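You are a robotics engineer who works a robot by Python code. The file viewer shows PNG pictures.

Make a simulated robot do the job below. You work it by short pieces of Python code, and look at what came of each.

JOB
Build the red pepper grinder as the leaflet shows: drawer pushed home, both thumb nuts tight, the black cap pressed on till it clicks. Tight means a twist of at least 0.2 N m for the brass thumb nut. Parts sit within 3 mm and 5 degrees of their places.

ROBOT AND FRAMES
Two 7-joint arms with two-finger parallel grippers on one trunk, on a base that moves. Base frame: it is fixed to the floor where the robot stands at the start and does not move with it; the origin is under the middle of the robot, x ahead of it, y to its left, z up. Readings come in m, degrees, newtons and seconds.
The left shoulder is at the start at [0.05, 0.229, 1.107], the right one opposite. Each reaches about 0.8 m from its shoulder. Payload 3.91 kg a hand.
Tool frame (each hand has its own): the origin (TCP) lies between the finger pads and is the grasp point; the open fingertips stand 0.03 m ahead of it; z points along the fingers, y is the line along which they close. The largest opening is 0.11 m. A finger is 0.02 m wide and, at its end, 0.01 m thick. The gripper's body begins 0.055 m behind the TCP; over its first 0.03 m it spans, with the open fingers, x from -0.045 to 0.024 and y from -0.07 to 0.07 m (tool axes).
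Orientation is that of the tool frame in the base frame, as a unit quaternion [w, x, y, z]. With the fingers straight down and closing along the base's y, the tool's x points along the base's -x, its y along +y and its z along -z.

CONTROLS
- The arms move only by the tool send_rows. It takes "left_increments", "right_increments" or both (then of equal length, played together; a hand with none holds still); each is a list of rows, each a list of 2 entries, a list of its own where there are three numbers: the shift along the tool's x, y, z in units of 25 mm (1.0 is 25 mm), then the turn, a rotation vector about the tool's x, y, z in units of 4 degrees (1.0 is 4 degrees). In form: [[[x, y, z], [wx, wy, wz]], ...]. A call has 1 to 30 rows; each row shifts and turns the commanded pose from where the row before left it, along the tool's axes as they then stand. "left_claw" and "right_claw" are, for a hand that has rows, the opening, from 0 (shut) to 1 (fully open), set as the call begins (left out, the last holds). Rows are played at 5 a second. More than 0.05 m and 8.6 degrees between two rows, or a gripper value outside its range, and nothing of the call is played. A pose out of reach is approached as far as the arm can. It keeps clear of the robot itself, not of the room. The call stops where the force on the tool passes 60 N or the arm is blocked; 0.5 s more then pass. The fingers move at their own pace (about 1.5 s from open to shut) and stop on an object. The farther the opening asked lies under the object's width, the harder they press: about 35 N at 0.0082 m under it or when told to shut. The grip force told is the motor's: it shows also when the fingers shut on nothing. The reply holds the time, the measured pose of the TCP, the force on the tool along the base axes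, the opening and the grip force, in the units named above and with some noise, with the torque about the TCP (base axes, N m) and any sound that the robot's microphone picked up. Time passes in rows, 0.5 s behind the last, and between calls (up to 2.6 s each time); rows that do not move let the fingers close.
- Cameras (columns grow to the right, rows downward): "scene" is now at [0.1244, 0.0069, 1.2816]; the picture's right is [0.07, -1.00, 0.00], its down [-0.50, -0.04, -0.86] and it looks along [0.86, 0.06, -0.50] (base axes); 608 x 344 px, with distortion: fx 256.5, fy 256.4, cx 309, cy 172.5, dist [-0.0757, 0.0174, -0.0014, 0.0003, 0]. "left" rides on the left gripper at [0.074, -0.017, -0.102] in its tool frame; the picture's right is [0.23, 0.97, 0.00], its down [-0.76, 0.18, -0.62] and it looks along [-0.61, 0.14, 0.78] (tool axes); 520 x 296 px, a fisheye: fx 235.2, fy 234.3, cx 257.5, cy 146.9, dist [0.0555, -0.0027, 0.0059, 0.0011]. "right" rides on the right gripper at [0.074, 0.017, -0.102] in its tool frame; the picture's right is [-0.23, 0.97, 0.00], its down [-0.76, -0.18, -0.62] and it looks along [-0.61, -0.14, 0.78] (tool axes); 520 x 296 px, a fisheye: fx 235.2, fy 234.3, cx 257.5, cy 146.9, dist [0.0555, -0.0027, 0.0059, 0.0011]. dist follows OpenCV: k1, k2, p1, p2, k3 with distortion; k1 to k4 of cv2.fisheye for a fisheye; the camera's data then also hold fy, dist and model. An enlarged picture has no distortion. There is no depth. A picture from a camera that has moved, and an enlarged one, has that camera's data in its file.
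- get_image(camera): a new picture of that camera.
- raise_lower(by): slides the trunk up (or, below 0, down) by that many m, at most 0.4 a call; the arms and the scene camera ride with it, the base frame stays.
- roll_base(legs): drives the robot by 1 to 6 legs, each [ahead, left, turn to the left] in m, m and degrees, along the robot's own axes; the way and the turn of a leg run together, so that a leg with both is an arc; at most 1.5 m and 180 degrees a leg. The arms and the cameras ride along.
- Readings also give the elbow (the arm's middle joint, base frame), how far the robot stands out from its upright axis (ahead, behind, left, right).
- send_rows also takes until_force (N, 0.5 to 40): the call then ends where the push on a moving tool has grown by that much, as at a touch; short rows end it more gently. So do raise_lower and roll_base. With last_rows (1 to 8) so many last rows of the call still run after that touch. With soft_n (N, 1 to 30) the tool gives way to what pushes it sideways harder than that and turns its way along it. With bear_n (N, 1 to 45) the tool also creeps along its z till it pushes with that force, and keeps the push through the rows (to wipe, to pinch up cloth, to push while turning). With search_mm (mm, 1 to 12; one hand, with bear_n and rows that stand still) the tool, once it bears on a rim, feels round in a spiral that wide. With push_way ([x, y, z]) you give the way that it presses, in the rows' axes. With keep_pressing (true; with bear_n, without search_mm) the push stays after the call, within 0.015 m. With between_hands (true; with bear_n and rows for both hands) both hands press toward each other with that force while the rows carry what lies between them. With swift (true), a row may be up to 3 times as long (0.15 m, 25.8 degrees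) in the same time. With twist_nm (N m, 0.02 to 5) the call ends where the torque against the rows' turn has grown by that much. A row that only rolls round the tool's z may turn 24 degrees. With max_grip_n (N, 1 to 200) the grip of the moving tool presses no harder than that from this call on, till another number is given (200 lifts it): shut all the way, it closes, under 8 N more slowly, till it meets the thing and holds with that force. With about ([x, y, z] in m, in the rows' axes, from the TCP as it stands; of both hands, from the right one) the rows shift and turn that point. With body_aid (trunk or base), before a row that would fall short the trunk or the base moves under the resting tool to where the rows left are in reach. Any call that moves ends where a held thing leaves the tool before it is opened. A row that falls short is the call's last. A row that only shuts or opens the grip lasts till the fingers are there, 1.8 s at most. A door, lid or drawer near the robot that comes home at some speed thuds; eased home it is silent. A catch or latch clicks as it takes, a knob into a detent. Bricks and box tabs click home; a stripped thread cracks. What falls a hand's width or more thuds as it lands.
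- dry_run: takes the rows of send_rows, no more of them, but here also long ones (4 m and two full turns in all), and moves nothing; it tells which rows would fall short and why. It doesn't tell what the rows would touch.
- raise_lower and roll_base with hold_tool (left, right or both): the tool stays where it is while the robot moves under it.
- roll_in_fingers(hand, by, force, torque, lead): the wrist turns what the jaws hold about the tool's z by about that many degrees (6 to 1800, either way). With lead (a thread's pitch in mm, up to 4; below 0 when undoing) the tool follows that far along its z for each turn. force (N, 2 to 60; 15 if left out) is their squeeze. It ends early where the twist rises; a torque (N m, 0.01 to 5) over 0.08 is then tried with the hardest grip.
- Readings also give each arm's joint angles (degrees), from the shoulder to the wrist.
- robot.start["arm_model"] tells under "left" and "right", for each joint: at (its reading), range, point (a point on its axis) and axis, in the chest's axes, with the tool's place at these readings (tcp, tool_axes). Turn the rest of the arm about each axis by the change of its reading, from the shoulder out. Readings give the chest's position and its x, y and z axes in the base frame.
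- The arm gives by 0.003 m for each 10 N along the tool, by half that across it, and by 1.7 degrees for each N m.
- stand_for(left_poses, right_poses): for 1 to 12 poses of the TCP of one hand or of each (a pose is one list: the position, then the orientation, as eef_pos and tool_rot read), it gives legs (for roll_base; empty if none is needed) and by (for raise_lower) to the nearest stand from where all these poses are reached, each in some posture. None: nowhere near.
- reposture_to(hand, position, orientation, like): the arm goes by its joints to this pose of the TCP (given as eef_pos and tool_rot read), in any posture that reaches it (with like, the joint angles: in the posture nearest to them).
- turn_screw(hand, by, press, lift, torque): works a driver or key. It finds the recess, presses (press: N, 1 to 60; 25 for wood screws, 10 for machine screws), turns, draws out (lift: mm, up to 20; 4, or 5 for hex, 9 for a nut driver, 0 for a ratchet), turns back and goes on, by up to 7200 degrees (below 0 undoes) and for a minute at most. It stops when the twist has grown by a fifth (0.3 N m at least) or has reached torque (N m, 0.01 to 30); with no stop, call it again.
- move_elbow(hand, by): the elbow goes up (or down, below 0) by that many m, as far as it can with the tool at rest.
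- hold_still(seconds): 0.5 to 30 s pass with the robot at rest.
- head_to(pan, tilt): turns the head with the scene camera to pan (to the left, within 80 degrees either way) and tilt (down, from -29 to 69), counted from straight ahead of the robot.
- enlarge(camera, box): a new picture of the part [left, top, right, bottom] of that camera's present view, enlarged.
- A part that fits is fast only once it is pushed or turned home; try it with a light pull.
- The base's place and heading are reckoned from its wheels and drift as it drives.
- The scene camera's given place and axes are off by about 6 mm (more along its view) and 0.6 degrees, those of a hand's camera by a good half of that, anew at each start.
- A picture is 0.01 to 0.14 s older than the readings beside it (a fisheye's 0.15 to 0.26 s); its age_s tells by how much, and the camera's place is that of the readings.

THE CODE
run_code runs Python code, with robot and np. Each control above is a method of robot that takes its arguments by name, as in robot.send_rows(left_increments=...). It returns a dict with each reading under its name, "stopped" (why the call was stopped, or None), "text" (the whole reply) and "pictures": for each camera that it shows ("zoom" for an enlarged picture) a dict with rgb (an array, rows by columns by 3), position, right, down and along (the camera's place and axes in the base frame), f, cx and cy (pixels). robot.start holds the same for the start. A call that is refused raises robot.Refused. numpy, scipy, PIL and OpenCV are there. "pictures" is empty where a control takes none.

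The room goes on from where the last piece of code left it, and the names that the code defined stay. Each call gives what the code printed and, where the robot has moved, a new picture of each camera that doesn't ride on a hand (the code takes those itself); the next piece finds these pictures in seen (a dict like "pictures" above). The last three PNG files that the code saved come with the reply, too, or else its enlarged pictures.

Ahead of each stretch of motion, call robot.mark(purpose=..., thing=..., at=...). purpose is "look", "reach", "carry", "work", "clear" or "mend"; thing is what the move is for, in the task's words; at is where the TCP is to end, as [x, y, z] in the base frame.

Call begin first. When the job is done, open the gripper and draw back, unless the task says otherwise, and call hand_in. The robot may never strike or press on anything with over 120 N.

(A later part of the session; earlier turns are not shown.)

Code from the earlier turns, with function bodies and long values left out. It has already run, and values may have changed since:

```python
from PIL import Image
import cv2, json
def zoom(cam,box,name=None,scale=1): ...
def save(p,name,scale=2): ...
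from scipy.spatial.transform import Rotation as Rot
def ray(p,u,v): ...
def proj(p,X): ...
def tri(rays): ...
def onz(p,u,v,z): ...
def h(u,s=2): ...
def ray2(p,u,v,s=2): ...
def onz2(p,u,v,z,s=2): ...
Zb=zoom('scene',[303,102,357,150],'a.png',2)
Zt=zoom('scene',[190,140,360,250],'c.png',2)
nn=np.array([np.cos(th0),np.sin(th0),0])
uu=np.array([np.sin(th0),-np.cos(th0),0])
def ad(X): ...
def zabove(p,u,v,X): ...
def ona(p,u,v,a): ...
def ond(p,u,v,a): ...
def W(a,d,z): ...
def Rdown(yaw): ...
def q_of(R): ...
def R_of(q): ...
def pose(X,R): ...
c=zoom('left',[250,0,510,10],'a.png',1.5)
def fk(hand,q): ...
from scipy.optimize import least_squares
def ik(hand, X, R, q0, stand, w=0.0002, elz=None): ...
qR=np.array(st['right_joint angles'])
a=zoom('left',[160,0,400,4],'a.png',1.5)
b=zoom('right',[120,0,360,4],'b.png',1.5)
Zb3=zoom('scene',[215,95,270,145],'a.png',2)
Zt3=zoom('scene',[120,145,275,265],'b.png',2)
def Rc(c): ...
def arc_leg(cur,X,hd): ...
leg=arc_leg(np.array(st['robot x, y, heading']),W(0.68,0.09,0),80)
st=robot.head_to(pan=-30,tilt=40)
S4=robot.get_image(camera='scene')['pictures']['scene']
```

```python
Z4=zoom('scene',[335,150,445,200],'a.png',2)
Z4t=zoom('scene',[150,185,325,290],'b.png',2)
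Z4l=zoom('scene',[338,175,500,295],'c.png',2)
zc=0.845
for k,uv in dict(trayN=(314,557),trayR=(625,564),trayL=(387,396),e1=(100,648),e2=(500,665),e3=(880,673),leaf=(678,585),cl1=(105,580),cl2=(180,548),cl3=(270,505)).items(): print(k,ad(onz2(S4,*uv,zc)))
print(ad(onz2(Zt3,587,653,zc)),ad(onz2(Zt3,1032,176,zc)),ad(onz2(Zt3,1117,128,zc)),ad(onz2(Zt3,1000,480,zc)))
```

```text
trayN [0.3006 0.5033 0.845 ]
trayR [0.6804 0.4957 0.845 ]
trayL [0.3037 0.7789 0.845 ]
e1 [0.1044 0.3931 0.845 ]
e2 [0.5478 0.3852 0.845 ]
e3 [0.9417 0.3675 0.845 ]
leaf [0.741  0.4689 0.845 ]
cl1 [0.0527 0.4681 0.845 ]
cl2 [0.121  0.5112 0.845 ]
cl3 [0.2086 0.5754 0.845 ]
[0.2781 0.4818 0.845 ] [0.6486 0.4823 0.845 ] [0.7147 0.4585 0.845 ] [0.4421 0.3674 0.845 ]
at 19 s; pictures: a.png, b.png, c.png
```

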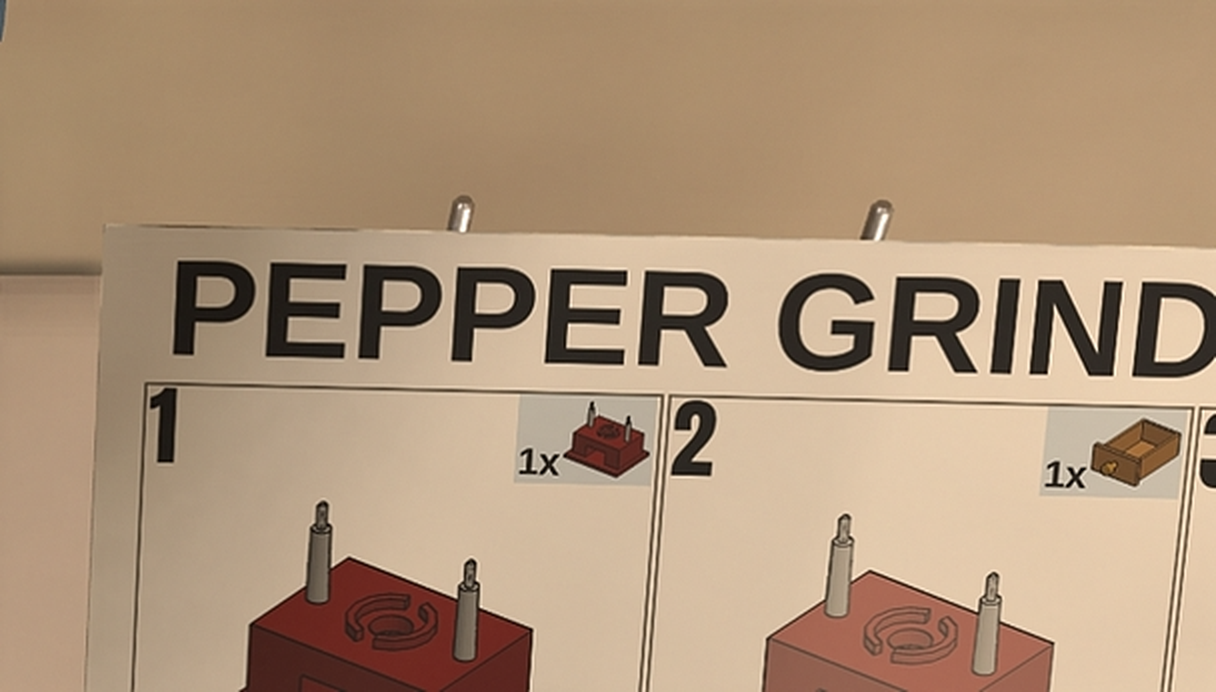

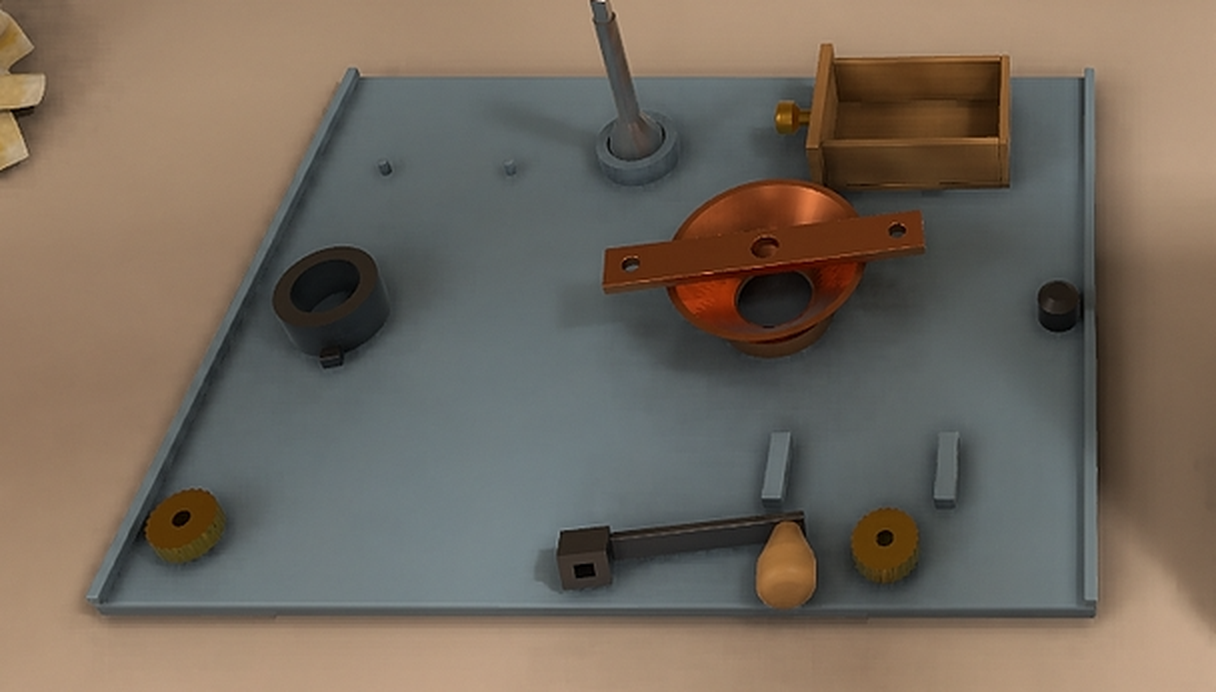

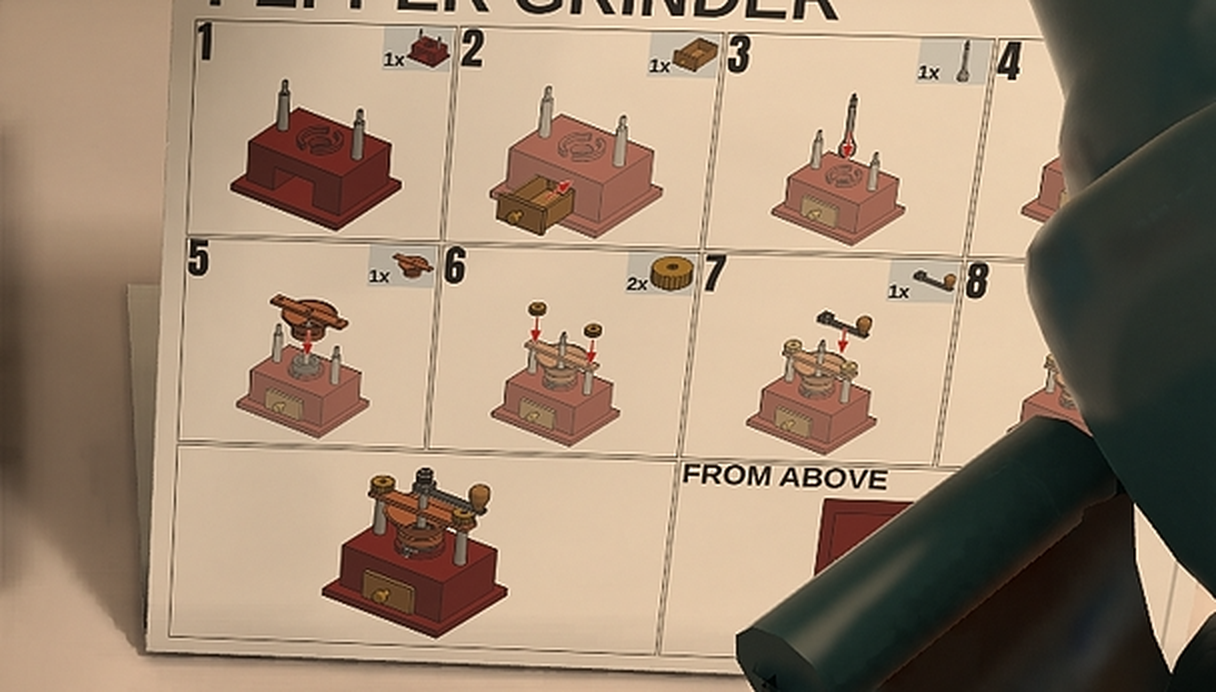

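```python
for uv in [(560,341),(300,545),(83,715),(288,706)]: print('fix',ad(onz2(a,*uv,zc,1.5)))
for uv in [(495,511),(450,570),(428,625),(425,650),(438,675),(404,703)]: print(ad(onz2(a,*uv,zc,1.5)),ad(onz2(a,*uv,zc+.02,1.5)))
def topview(p,z,a0,a1,d0,d1,res=0.0005):
    A,D=np.meshgrid(np.arange(a0,a1,res),np.arange(d1,d0,-res))
    X=A[...,None]*uu+D[...,None]*nn+np.array([0,0,z]);uv=proj(p,X.reshape(-1,3)).reshape(A.shape+(2,)).astype(np.float32)
    return cv2.remap(p['rgb'],uv[...,0],uv[...,1],cv2.INTER_CUBIC)
Z4c=zoom('scene',[30,215,200,335])
im=topview(Z4c,zc,0,0.45,0.35,0.68)
Image.fromarray(im).save('a.png')
s1=onz2(Z4,463,196,0.98);s2=onz2(Z4,883,201,0.98);print(ad(s1),ad(s2),np.linalg.norm(s1-s2))
print(ad(onz2(Z4,105,225,1.10)),ad(onz2(Z4,1200,247,1.10)))
Lh=robot.get_image(camera='left')['pictures']['left'];save(Lh,'b.png')
```

```text
fix [-0.0755  0.373   0.845 ]
fix [0.175  0.3752 0.845 ]
fix [0.4709 0.3776 0.845 ]
fix [0.2796 0.4994 0.845 ]
[0.0154 0.4535 0.845 ] [0.0178 0.4475 0.865 ]
[0.0713 0.4753 0.845 ] [0.0719 0.4685 0.865 ]
[0.113  0.5094 0.845 ] [0.1123 0.5015 0.865 ]
[0.1276 0.5303 0.845 ] [0.1265 0.5218 0.865 ]
[0.1293 0.5621 0.845 ] [0.1281 0.5526 0.865 ]
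[0.1744 0.5694 0.845 ] [0.1717 0.5596 0.865 ]
[0.8761 0.7868 0.98  ] [0.9878 0.7829 0.98  ] 0.11176171544789733
[0.7493 0.6234 1.1   ] [0.9587 0.6133 1.1   ]
at 19 s; pictures: a.png, b.png
```

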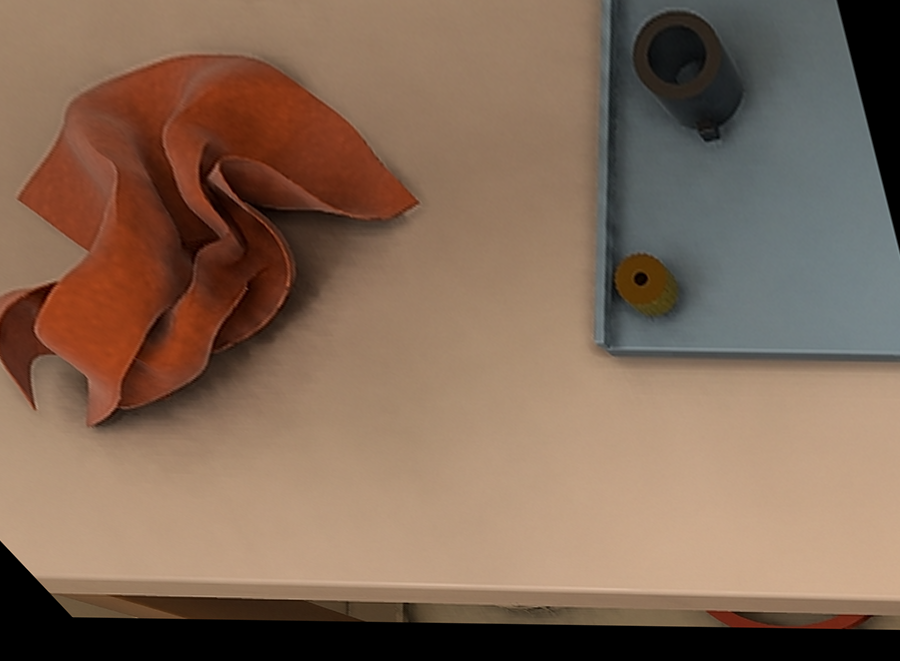

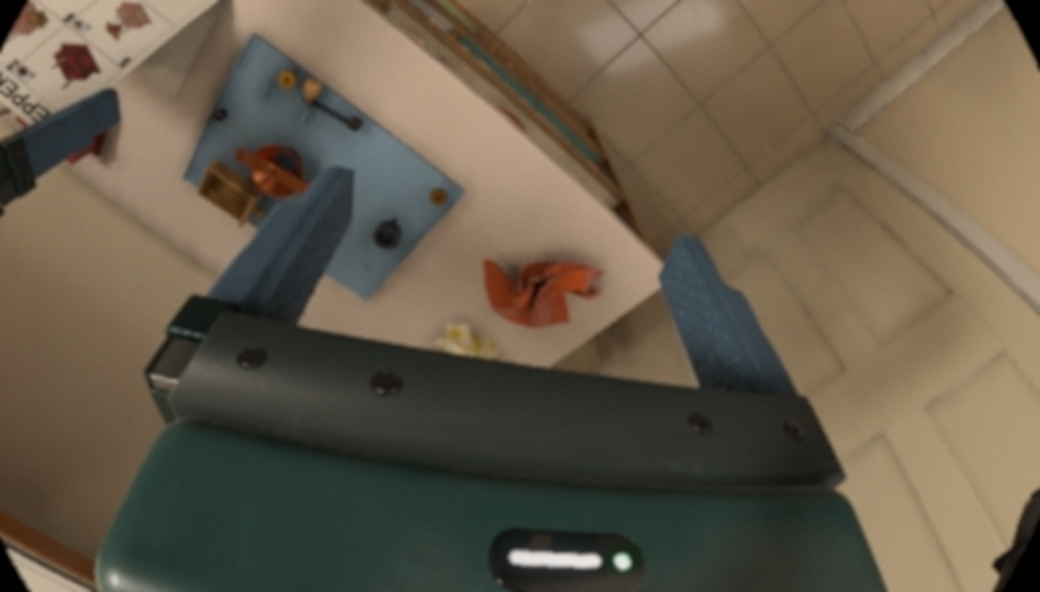

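```python
from scipy.interpolate import PchipInterpolator
from scipy.spatial.transform import Slerp
def cur(hand): return np.array(st[hand+'_eef_pos']),R_of(st[hand+'_tool_rot'])
def cof(R): x=R.as_matrix()[:,0]; return np.degrees(np.arctan2(x[1],x[0]))%360
def rows_to(hand,wps,v=0.03,w=6.5,nmin=2,ease=True,n=None):
    X0,R0=cur(hand);Xs=[X0]+[np.array(p[0],float) for p in wps];Rs=[R0]
    for p in wps: Rs.append(p[1] if p[1] is not None else Rs[-1])
    seg=[max(np.linalg.norm(Xs[i+1]-Xs[i])/v,np.degrees((Rs[i].inv()*Rs[i+1]).magnitude())/w,1e-3) for i in range(len(wps))]
    T=np.r_[0,np.cumsum(seg)];P=PchipInterpolator(T,np.array(Xs));S=Slerp(T,Rot.concatenate(Rs))
    if n is None: n=max(nmin,int(np.ceil(T[-1]+(2 if ease else 0))))
    wt=np.ones(n)
    if ease and n>=5: wt[[0,-1]]=0.3;wt[[1,-2]]=0.7
    s=np.clip(np.cumsum(wt)/wt.sum()*T[-1],0,T[-1]);rows=[];Xp,Rp=X0,R0
    for t in s:
        X=P(t);R=S(t);rows.append([(Rp.inv().apply(X-Xp)/0.025).tolist(),(np.degrees((Rp.inv()*R).as_rotvec())/4).tolist()]);Xp,Rp=X,R
    return rows
ZERO=[[0,0,0],[0,0,0]]
def brief(hand):
    X,R=cur(hand)
    print(f"t={st['t']} {hand} ad={ad(X)} c={cof(R):.2f} zax={ad(R.as_matrix()[:,2])} F={ad(np.array(st[hand+'_contact_force'])).round(1)} T={ad(np.array(st[hand+'_ft_torque'])).round(2)} open={st[hand+'_opening']} g={st[hand+'_gripper_force']}")
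    print('  q',st[hand+'_joint angles'],'elbow',ad(np.array(st[hand+'_elbow'])),'chest',st['chest position'])
    ex=st['text'].split('head pan, tilt')[1].split('\n')[1:]
    ex=[e for e in ex if not e.startswith('stops so far')]
    if ex: print('  ',ex)
def go(hand,wps,claw=None,v=0.03,w=6.5,nmin=2,ease=True,still=0,dry=False,**kw):
    global st
    rows=rows_to(hand,wps,v,w,nmin,ease)+[ZERO]*still
    if dry:
        print(len(rows),robot.dry_run(**{hand+'_increments':rows[:30]})['text']);return
    for i in range(0,len(rows),30):
        k={hand+'_increments':rows[i:i+30]};k.update(kw)
        if claw is not None: k[hand+'_claw']=float(claw)
        st=robot.send_rows(**k)
        if st['stopped']: break
    brief(hand)
wps=[(W(0.635,0.61,1.15),Rc(205)),(W(0.73,0.76,1.10),Rc(165)),(W(0.932,0.785,1.04),Rc(136.6))]
go('right',wps,dry=True)
rows=rows_to('right',wps+[(W(0.932,0.785,0.915),Rc(136.6))],v=0.045,w=8);print(len(rows),robot.dry_run(right_increments=rows)['text'])
```

```text
24 every row is in reach
22 every row is in reach
at 19 s; pictures: scene
```

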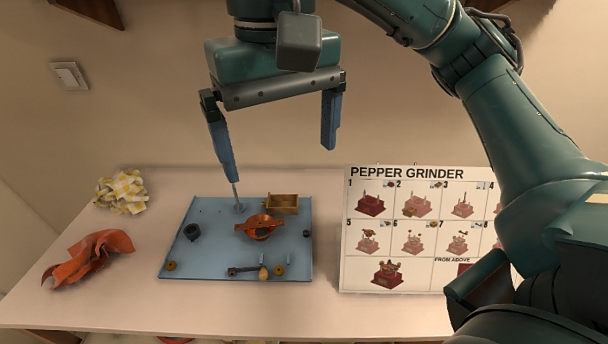

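```python
robot.mark(purpose='reach',thing='red body',at=W(0.932,0.785,0.915).tolist())
go('right',wps)
def pic(cam,name=None,s=2):
    p=robot.get_image(camera=cam)['pictures'][cam]
    if name: save(p,name,s)
    return p
R1=pic('right','a.png'); R1z=zoom('right',[90,0,310,120],'b.png',2); st1=st
```

```text
t=24.3 right ad=[0.9331 0.7863 1.0399] c=136.67 zax=[-0.0014  0.0038 -1.    ] F=[-1.2 -0.4 -0.6] T=[-0.02 -0.01 -0.03] open=0.1099 g=0.1
  q [87.8, 66.3, -95.8, 59.5, -86.7, 82.6, -66.0] elbow [1.0298 0.5005 1.2656] chest [0.5712, -0.3849, 1.2729]
at 24 s; pictures: scene, a.png, b.png
```

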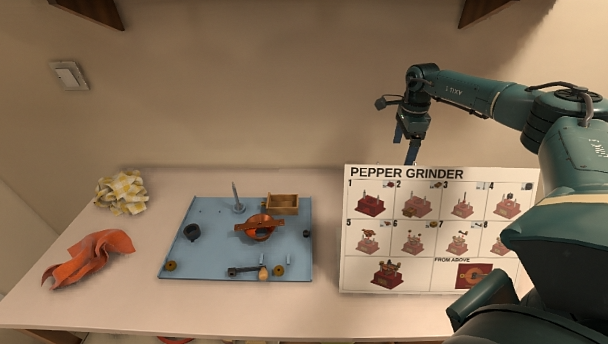

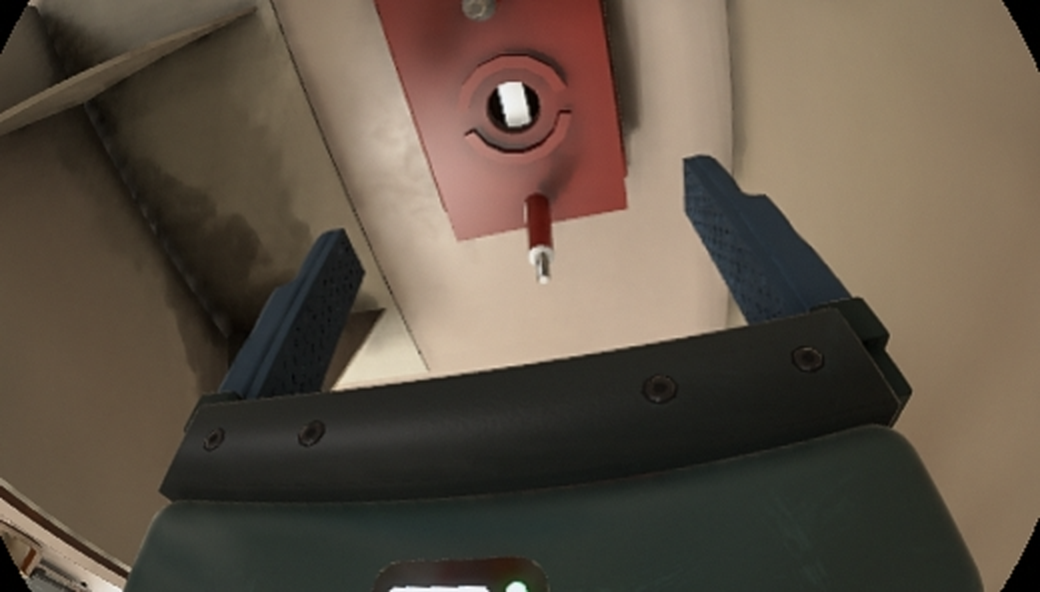

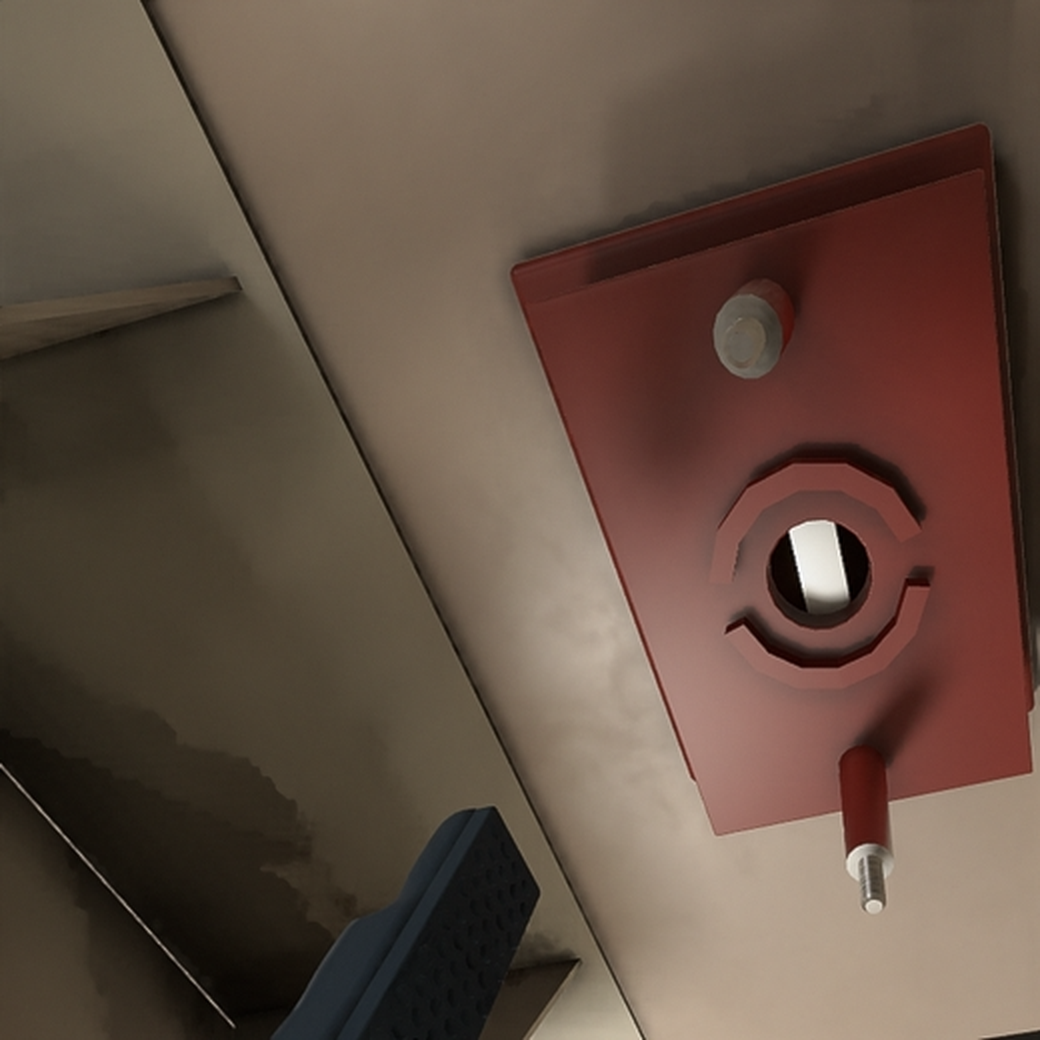

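```python
cs=[onz2(R1z,*uv,0.911) for uv in [(534,305),(984,169),(1032,772),(717,835)]]
for x in cs: print(ad(x))
print([np.linalg.norm(cs[i]-cs[(i+1)%4]) for i in range(4)],ad(np.mean(cs,0)))
def overlay(p,name,pts=(),lines=(),s=2):
    im=np.array(Image.fromarray(p['rgb']).resize((int(p['rgb'].shape[1]*s),int(p['rgb'].shape[0]*s)),Image.LANCZOS))
    f=lambda X:np.round(((np.atleast_2d(proj(p,X))+0.5)*s-0.5)*16).astype(np.int32)
    for X in pts:
        u=f(X)[0];cv2.circle(im,(int(u[0]),int(u[1])),40,(0,255,0),1,cv2.LINE_AA,4)
    for L in lines: cv2.polylines(im,[f(L)],False,(0,255,0),1,cv2.LINE_AA,4)
    Image.fromarray(im).save(name)
X,R=cur('right')
fl=[[X+R.apply([x,y,z]) for x,z in [(-.01,-.05),(-.01,.03),(.01,.03),(.01,-.05)]] for y in (-.055,.055)]
Fa=zoom('right',[110,105,200,200]);overlay(Fa,'a.png',lines=fl)
Fb=zoom('right',[330,70,420,165]);overlay(Fb,'b.png',lines=fl)
```

```text
[0.8514 0.744  0.911 ]
[0.8544 0.8411 0.911 ]
[0.9919 0.8358 0.911 ]
[0.9885 0.7381 0.911 ]
[np.float64(0.0971904211077713), np.float64(0.1376554368660037), np.float64(0.09778725341899511), np.float64(0.13724190932649394)] [0.9215 0.7897 0.911 ]
at 24 s; pictures: a.png, b.png
```

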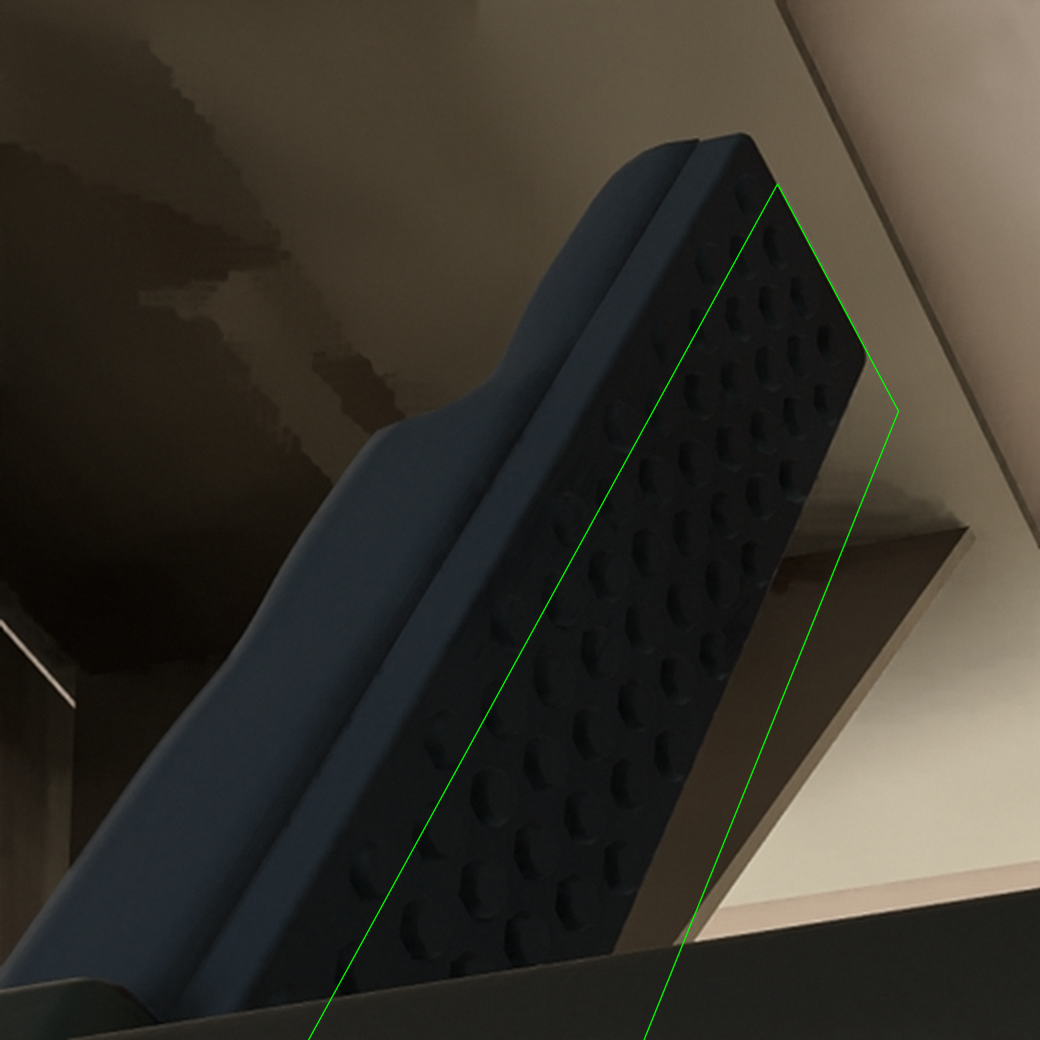

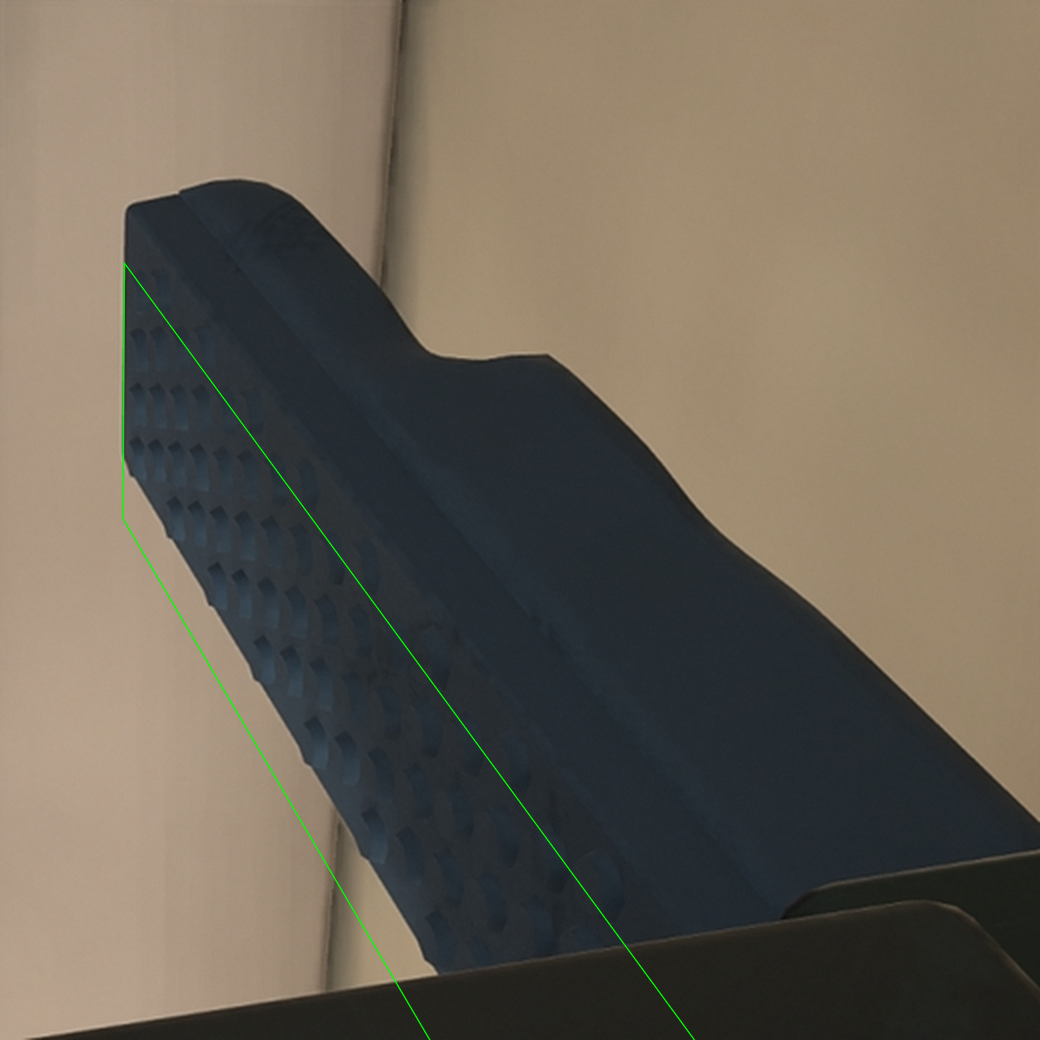

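```python
CAL={'right':np.zeros(6),'left':np.zeros(6),'scene':np.zeros(6)}
def fix(p,cam,dl=None):
    dl=CAL[cam] if dl is None else dl
    q=dict(p);M=np.stack([p['right'],p['down'],p['along']],1)
    q['position']=p['position']+M@dl[:3];M2=M@cv2.Rodrigues(np.array(dl[3:6],float))[0]
    q['right'],q['down'],q['along']=M2.T;return q
print(Fa['along'],R1['along'],Fa['f'],Fa['cx'],Fa['cy'])
M=np.stack([R1['right'],R1['down'],R1['along']],1);print(R.inv().apply(R1['position']-X),R.as_matrix().T@M)
for i in range(3):
    r=robot.get_image(camera='right');print(r.keys(),r['pictures']['right']['position'],r['pictures']['right']['along'])
```

```text
[ 0.3466 -0.5139 -0.7847] [ 0.3466 -0.5139 -0.7847] 1110.0 796.0 228.6
[ 0.0751  0.0171 -0.1004] [[-0.2235 -0.7635 -0.6059]
 [ 0.9747 -0.175  -0.1389]
 [-0.0001 -0.6217  0.7833]]
dict_keys(['stopped', 'text', 'taken', 'pictures']) [1.1768 0.0363 1.1405] [ 0.3466 -0.5139 -0.7847]
dict_keys(['stopped', 'text', 'taken', 'pictures']) [1.1768 0.0363 1.1405] [ 0.3466 -0.5139 -0.7847]
dict_keys(['stopped', 'text', 'taken', 'pictures']) [1.1768 0.0363 1.1405] [ 0.3466 -0.5139 -0.7847]
at 24 s; pictures: none, as the robot has not moved
```

```python
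def mount(hand):
    s=1 if hand=='right' else -1;a_=np.radians(13.0)*s;t=np.radians(38.5)
    al=np.array([-np.sin(t)*np.cos(a_),-np.sin(t)*np.sin(a_),np.cos(t)]);ri=np.array([-np.sin(a_),np.cos(a_),0])
    return np.array([0.074,0.017*s,-0.102]),np.stack([ri,np.cross(al,ri),al],1)
def intool(p,hand):
    t,M=mount(hand);q=dict(p);q['position']=t;q['right'],q['down'],q['along']=M.T;return q
def toolpose(p,hand):
    t,M=mount(hand);Rt=Rot.from_matrix(np.stack([p['right'],p['down'],p['along']],1)@M.T);return p['position']-Rt.apply(t),Rt
obsR=[(Fa,'p',(748,132),[.01,-.055,.03]),(Fa,'p',(867,357),[-.01,-.055,.03]),(Fb,'p',(126,205),[.01,.055,.03]),(Fb,'p',(123,459),[-.01,.055,.03]),
 (Fa,'l',(612,953),[-.01,-.055,.03]),(Fb,'l',(440,973),[-.01,.055,.03])]
def fres(dl,obs,hand):
    r=[]
    for p,k,uv,X in obs:
        o,d=ray2(fix(intool(p,hand),hand,dl),*uv);v=np.array(X)-o
        if k=='p': r+=list(np.cross(v,d)/0.00015)
        else: n_=np.cross(d,[0,0,1]);r.append(v@n_/np.linalg.norm(n_)/0.00015)
    return np.r_[r,dl[:3]/0.003,dl[3:6]/0.006]
s=least_squares(fres,np.zeros(6),args=(obsR,'right'),x_scale=0.001);print(s.x,s.fun.round(1));CAL['right']=s.x
for z in (0.908,0.911,0.914):
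    cs=[onz2(fix(R1z,'right'),*uv,z) for uv in [(534,305),(984,169),(1032,772),(717,835)]]
    print([round(np.linalg.norm(cs[i]-cs[(i+1)%4]),4) for i in range(4)],ad(np.mean(cs,0)))
d=cs[0]+cs[1]-cs[2]-cs[3];print(np.degrees(np.arctan2(d[1],d[0])))
Xc,Rcam=toolpose(R1,'right');print(ad(Xc),cof(Rcam))
X_,e=tri([ray2(fix(R1z,'right'),875,907),ray2(Z4,883,203)]);print(ad(X_),e)
```

```text
[ 0.0005  0.0016  0.0035  0.001   0.0035 -0.0019] [ 0.1 -2.7 -1.5  0.2  2.2  1.3 -0.3 -2.7  0.7  0.   2.4 -0.7  1.  -0.8  0.2  0.5  1.2  0.2  0.6 -0.3]
[np.float64(0.0977), np.float64(0.1384), np.float64(0.0983), np.float64(0.1379)] [0.9252 0.7899 0.908 ]
[np.float64(0.0964), np.float64(0.1366), np.float64(0.097), np.float64(0.1361)] [0.9244 0.7901 0.911 ]
[np.float64(0.0952), np.float64(0.1348), np.float64(0.0957), np.float64(0.1343)] [0.9236 0.7903 0.914 ]
136.47480230685892
[0.9319 0.7865 1.0382] 136.76025719750803
[0.9878 0.7872 0.9741] [3.11, 3.11]
at 24 s; pictures: none, as the robot has not moved
```

```python
st=robot.move_elbow(hand='right',by=0.06);brief('right')
go('right',[(W(0.923,0.790,0.96),Rc(136.5))],v=0.02)
R2z=zoom('right',[110,0,390,200],'a.png',2); st2=st
Zs=zoom('scene',[360,80,540,200],'b.png',2)
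q,e,pts=ik('right',W(0.923,0.79,0.917),Rc(136.5),np.array(st['right_joint angles']),(*st['chest position'][:2],77.7,st['chest position'][2]));print(ad(pts[3]),ad(pts[5]))
```

```text
t=25.8 right ad=[0.9315 0.7863 1.0385] c=136.57 zax=[-0.0013  0.0038 -1.    ] F=[0.4 0.3 0. ] T=[ 0.02 -0.01  0.01] open=0.1099 g=0.0
  q [113.4, 59.1, -143.2, 59.0, -61.2, 69.4, -70.0] elbow [1.0046 0.5095 1.3269] chest [0.5682, -0.3841, 1.2718]
t=27.3 right ad=[0.9227 0.7901 0.9615] c=136.67 zax=[-0.0031 -0.0032 -1.    ] F=[0.6 0.2 0.1] T=[-0.01 -0.01 -0.01] open=0.1099 g=0.0
  q [90.9, 58.8, -121.6, 52.8, -69.5, 66.3, -69.5] elbow [0.9958 0.5221 1.2669] chest [0.5686, -0.3841, 1.2721]
[0.979  0.5267 1.2409] [0.9231 0.7899 1.107 ]
at 27 s; pictures: scene, a.png, b.png
```

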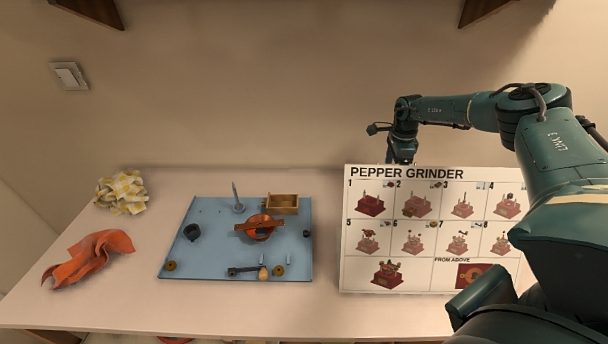

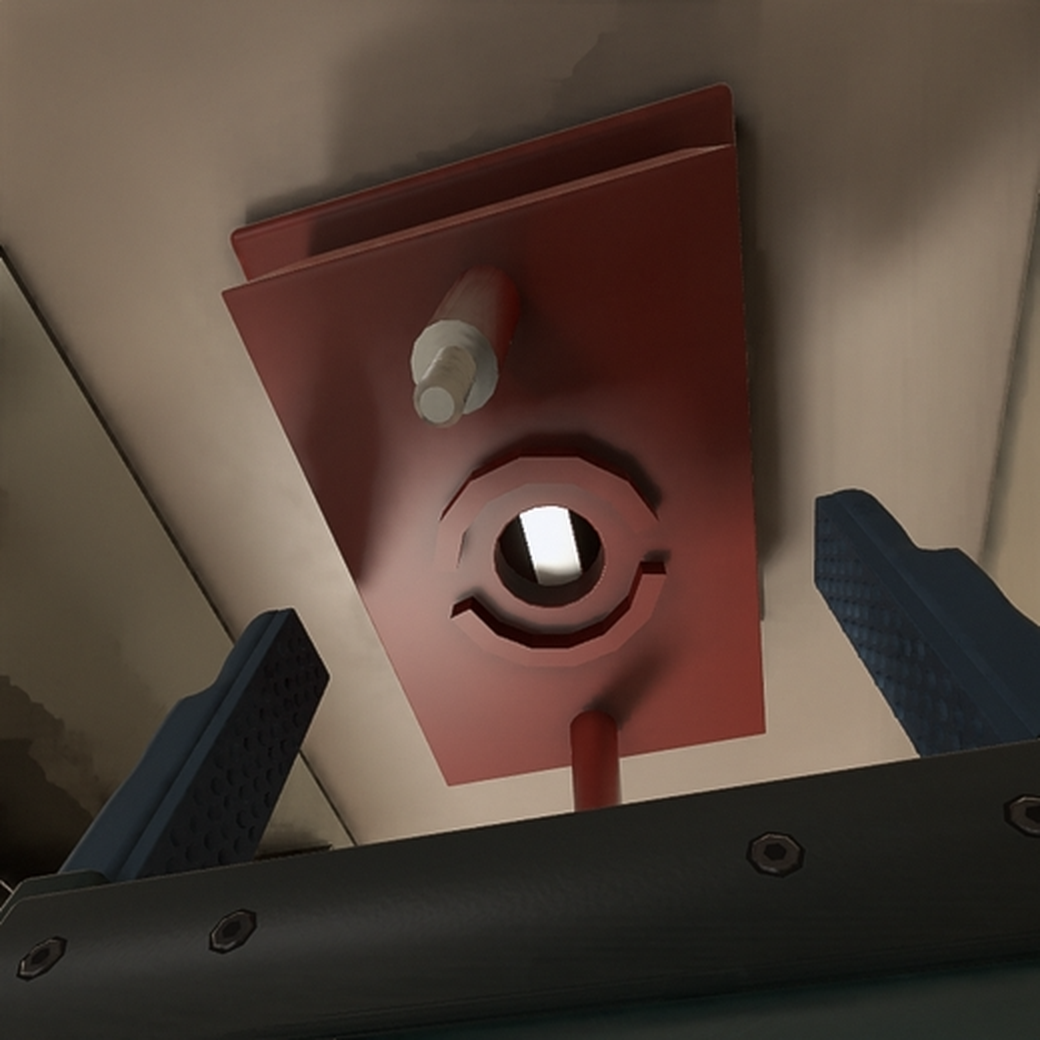

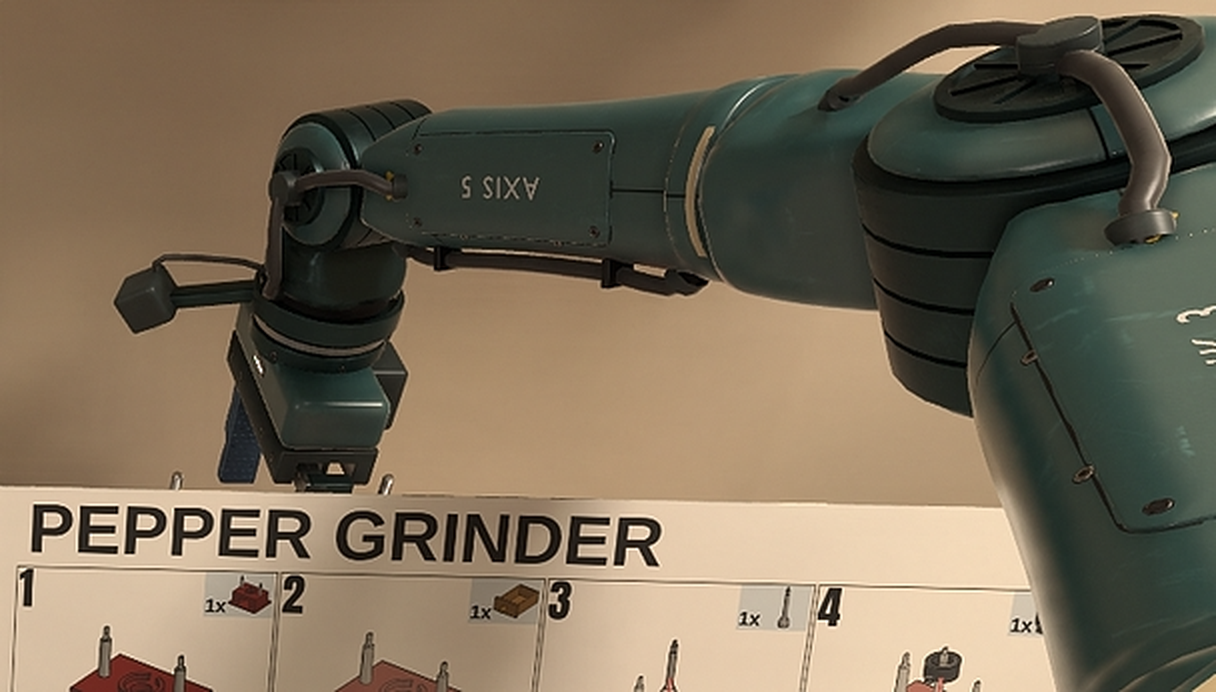

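```python
A1=fix(R1z,'right');A2=fix(R2z,'right')
prs=[((534,305),(222,293)),((984,169),(734,144)),((1032,772),(766,733)),((717,835),(448,786)),((739,348),(436,402))]
cs=[]
for u1,u2 in prs:
    X_,e=tri([ray2(A1,*u1),ray2(A2,*u2)]);print(ad(X_),e);cs.append(X_)
print([round(np.linalg.norm(cs[i]-cs[(i+1)%4]),4) for i in range(4)],ad(np.mean(cs[:4],0)))
Xc,Rcam=toolpose(R2z,'right');print(ad(Xc),cof(Rcam))
for u1,u2 in [((513,266),(232,233)),((987,125),(729,85))]:
    X_,e=tri([ray2(A1,*u1),ray2(A2,*u2)]);print(ad(X_),e)
```

```text
[0.8553 0.7458 0.9157] [0.17, 0.17]
[0.858  0.8416 0.9012] [1.01, 1.01]
[0.9983 0.8365 0.9037] [0.54, 0.54]
[0.9946 0.7368 0.9042] [0.38, 0.38]
[0.87   0.7907 0.9788] [0.05, 0.05]
[np.float64(0.097), np.float64(0.1405), np.float64(0.0998), np.float64(0.1401)] [0.9265 0.7902 0.9062]
[0.923  0.7897 0.9602] 136.5785558580235
[0.8448 0.7273 0.8518] [0.7, 0.7]
[0.8488 0.8528 0.8435] [0.84, 0.84]
at 27 s; pictures: none, as the robot has not moved
```

```python
go('right',[(W(0.9245,0.7903,0.915),Rc(136.5))],v=0.012)
def grip(hand,claw,**kw):
    global st
    st=robot.send_rows(**{hand+'_increments':[ZERO],hand+'_claw':float(claw)},**kw);brief(hand)
if not st['stopped'] and np.linalg.norm(st['right_contact_force'])<4:
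    grip('right',0)
    robot.mark(purpose='carry',thing='red body',at=W(0.215,0.455,0.915).tolist())
    X,R=cur('right')
    go('right',[(X+[0,0,0.025],R)],v=0.005,until_force=30)
R3z=zoom('right',[110,0,390,200],'a.png',2)
```

```text
t=28.8 right ad=[0.9227 0.7903 0.9147] c=136.67 zax=[ 0.0051 -0.0024 -1.    ] F=[-0.5 -1.1  0.9] T=[0.02 0.02 0.02] open=0.1099 g=0.0
  q [82.8, 54.8, -120.0, 45.9, -66.5, 62.1, -72.6] elbow [0.9778 0.5297 1.2376] chest [0.5685, -0.3841, 1.2721]
t=30.1 right ad=[0.9244 0.7894 0.9141] c=136.82 zax=[ 0.0065 -0.0062 -1.    ] F=[ 0.7 -1.7 -1.1] T=[-0.24  0.    0.28] open=0.0999 g=35.0
  q [82.9, 55.1, -120.1, 46.5, -66.7, 62.2, -72.4] elbow [0.9759 0.5287 1.2377] chest [0.5687, -0.384, 1.2721]
t=31.8 right ad=[0.9284 0.7881 0.9147] c=136.31 zax=[ 0.  0. -1.] F=[ 3.6  6.  -8.1] T=[-0.89 -0.18 -0.17] open=0.1 g=34.2
  q [83.4, 56.2, -119.8, 48.0, -67.7, 61.8, -71.4] elbow [0.986  0.5243 1.2424] chest [0.57, -0.3824, 1.2725]
   ["stopped in row 6 (right hand): the force on the tool changed by as much as was asked; the commanded pose now lies on the row's line, as far along as the tool got"]
at 32 s; pictures: scene, a.png
```

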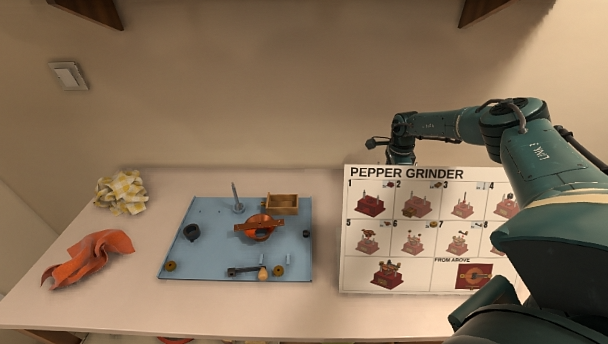

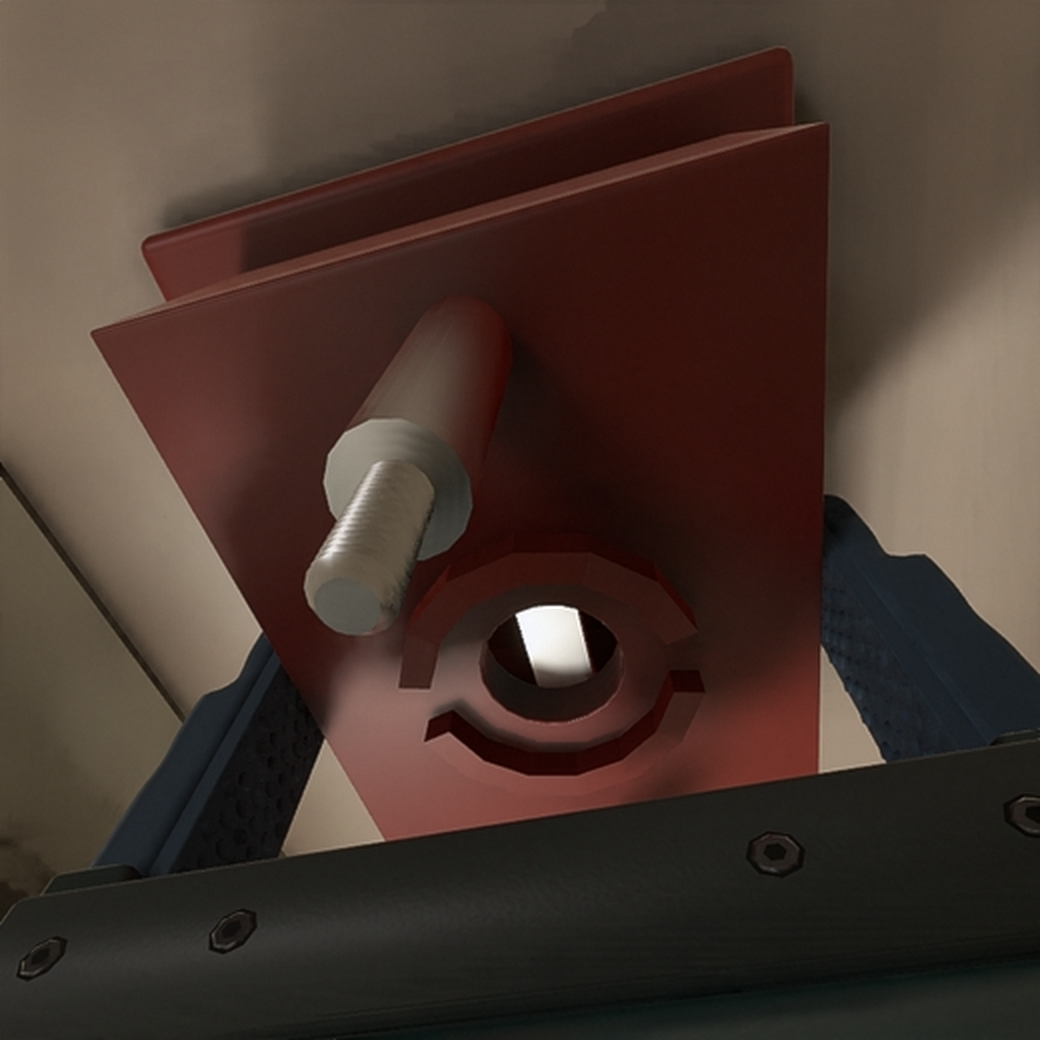

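```python
print(st['text'])
A3=fix(R3z,'right')
for A,us in [(A1,[(534,305),(984,169),(739,348)]),(A2,[(222,293),(734,144),(436,402)]),(A3,[(90,334),(830,123),(347,605)])]:
    print([ad(onz2(A,*u,z)) for u,z in zip(us,(0.9045,0.9045,0.977))])
Xc,Rcam=toolpose(R3z,'right');print(ad(Xc),cof(Rcam))
Z5=zoom('scene',[335,150,445,200],'a.png',2)
print(Z4['position'],Z5['position'],Z4['along'],Z5['along'])
Lz=zoom('left',[10,45,80,100],'b.png',2)
```

```text
t: 31.8
left_eef_pos: [0.4861, -0.0422, 1.3658]
left_tool_rot: [0.001, -0.629, 0.777, 0.001]
left_contact_force: [-0.4, 0.2, 0.3]
left_ft_torque: [-0.05, 0.0, -0.02]
left_opening: 0.11
left_gripper_force: 0.1
left_joint angles: [124.3, 40.4, -74.4, 106.8, -50.4, 115.0, -100.5]
left_elbow: [0.2179, -0.0516, 1.4165]
right_eef_pos: [1.2176, -0.0228, 0.9147]
right_tool_rot: [0.0, 0.372, 0.928, 0.0]
right_contact_force: [6.7, 2.1, -8.1]
right_ft_torque: [-0.79, 0.45, -0.17]
right_opening: 0.1
right_gripper_force: 34.2
right_joint angles: [83.4, 56.2, -119.8, 48.0, -67.7, 61.8, -71.4]
right_elbow: [1.0863, -0.2588, 1.2424]
right joints allow a turn about the tool's z of: [240.0, -100.0]
trunk travel left (down, up): [-0.492, 0.011]
robot x, y, heading: [0.5678, -0.3843, 77.6]
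stands out: [0.571, 0.295, 0.479, 0.606]
chest position: [0.57, -0.3824, 1.2725]
chest axes: [[0.2119, 0.9773, -0.0008], [-0.9773, 0.2119, 0.0013], [0.0015, 0.0005, 1.0]]
head pan, tilt: [-30.1, 40.0]
stops so far: 1
stopped in row 6 (right hand): the force on the tool changed by as much as was asked; the commanded pose now lies on the row's line, as far along as the tool got
[array([0.8548, 0.7427, 0.9045]), array([0.8574, 0.8419, 0.9045]), array([0.8701, 0.7905, 0.977 ])]
[array([0.8556, 0.7409, 0.9045]), array([0.8585, 0.8401, 0.9045]), array([0.8704, 0.7903, 0.977 ])]
[array([0.8577, 0.7413, 0.9045]), array([0.8617, 0.8434, 0.9045]), array([0.8737, 0.792 , 0.977 ])]
[0.9264 0.7903 0.9142] 136.21234968132956
[ 0.6355 -0.2896  1.431 ] [ 0.6373 -0.289   1.4313] [ 0.515   0.5664 -0.6434] [ 0.5141  0.5659 -0.6445]
at 32 s; pictures: a.png, b.png
```

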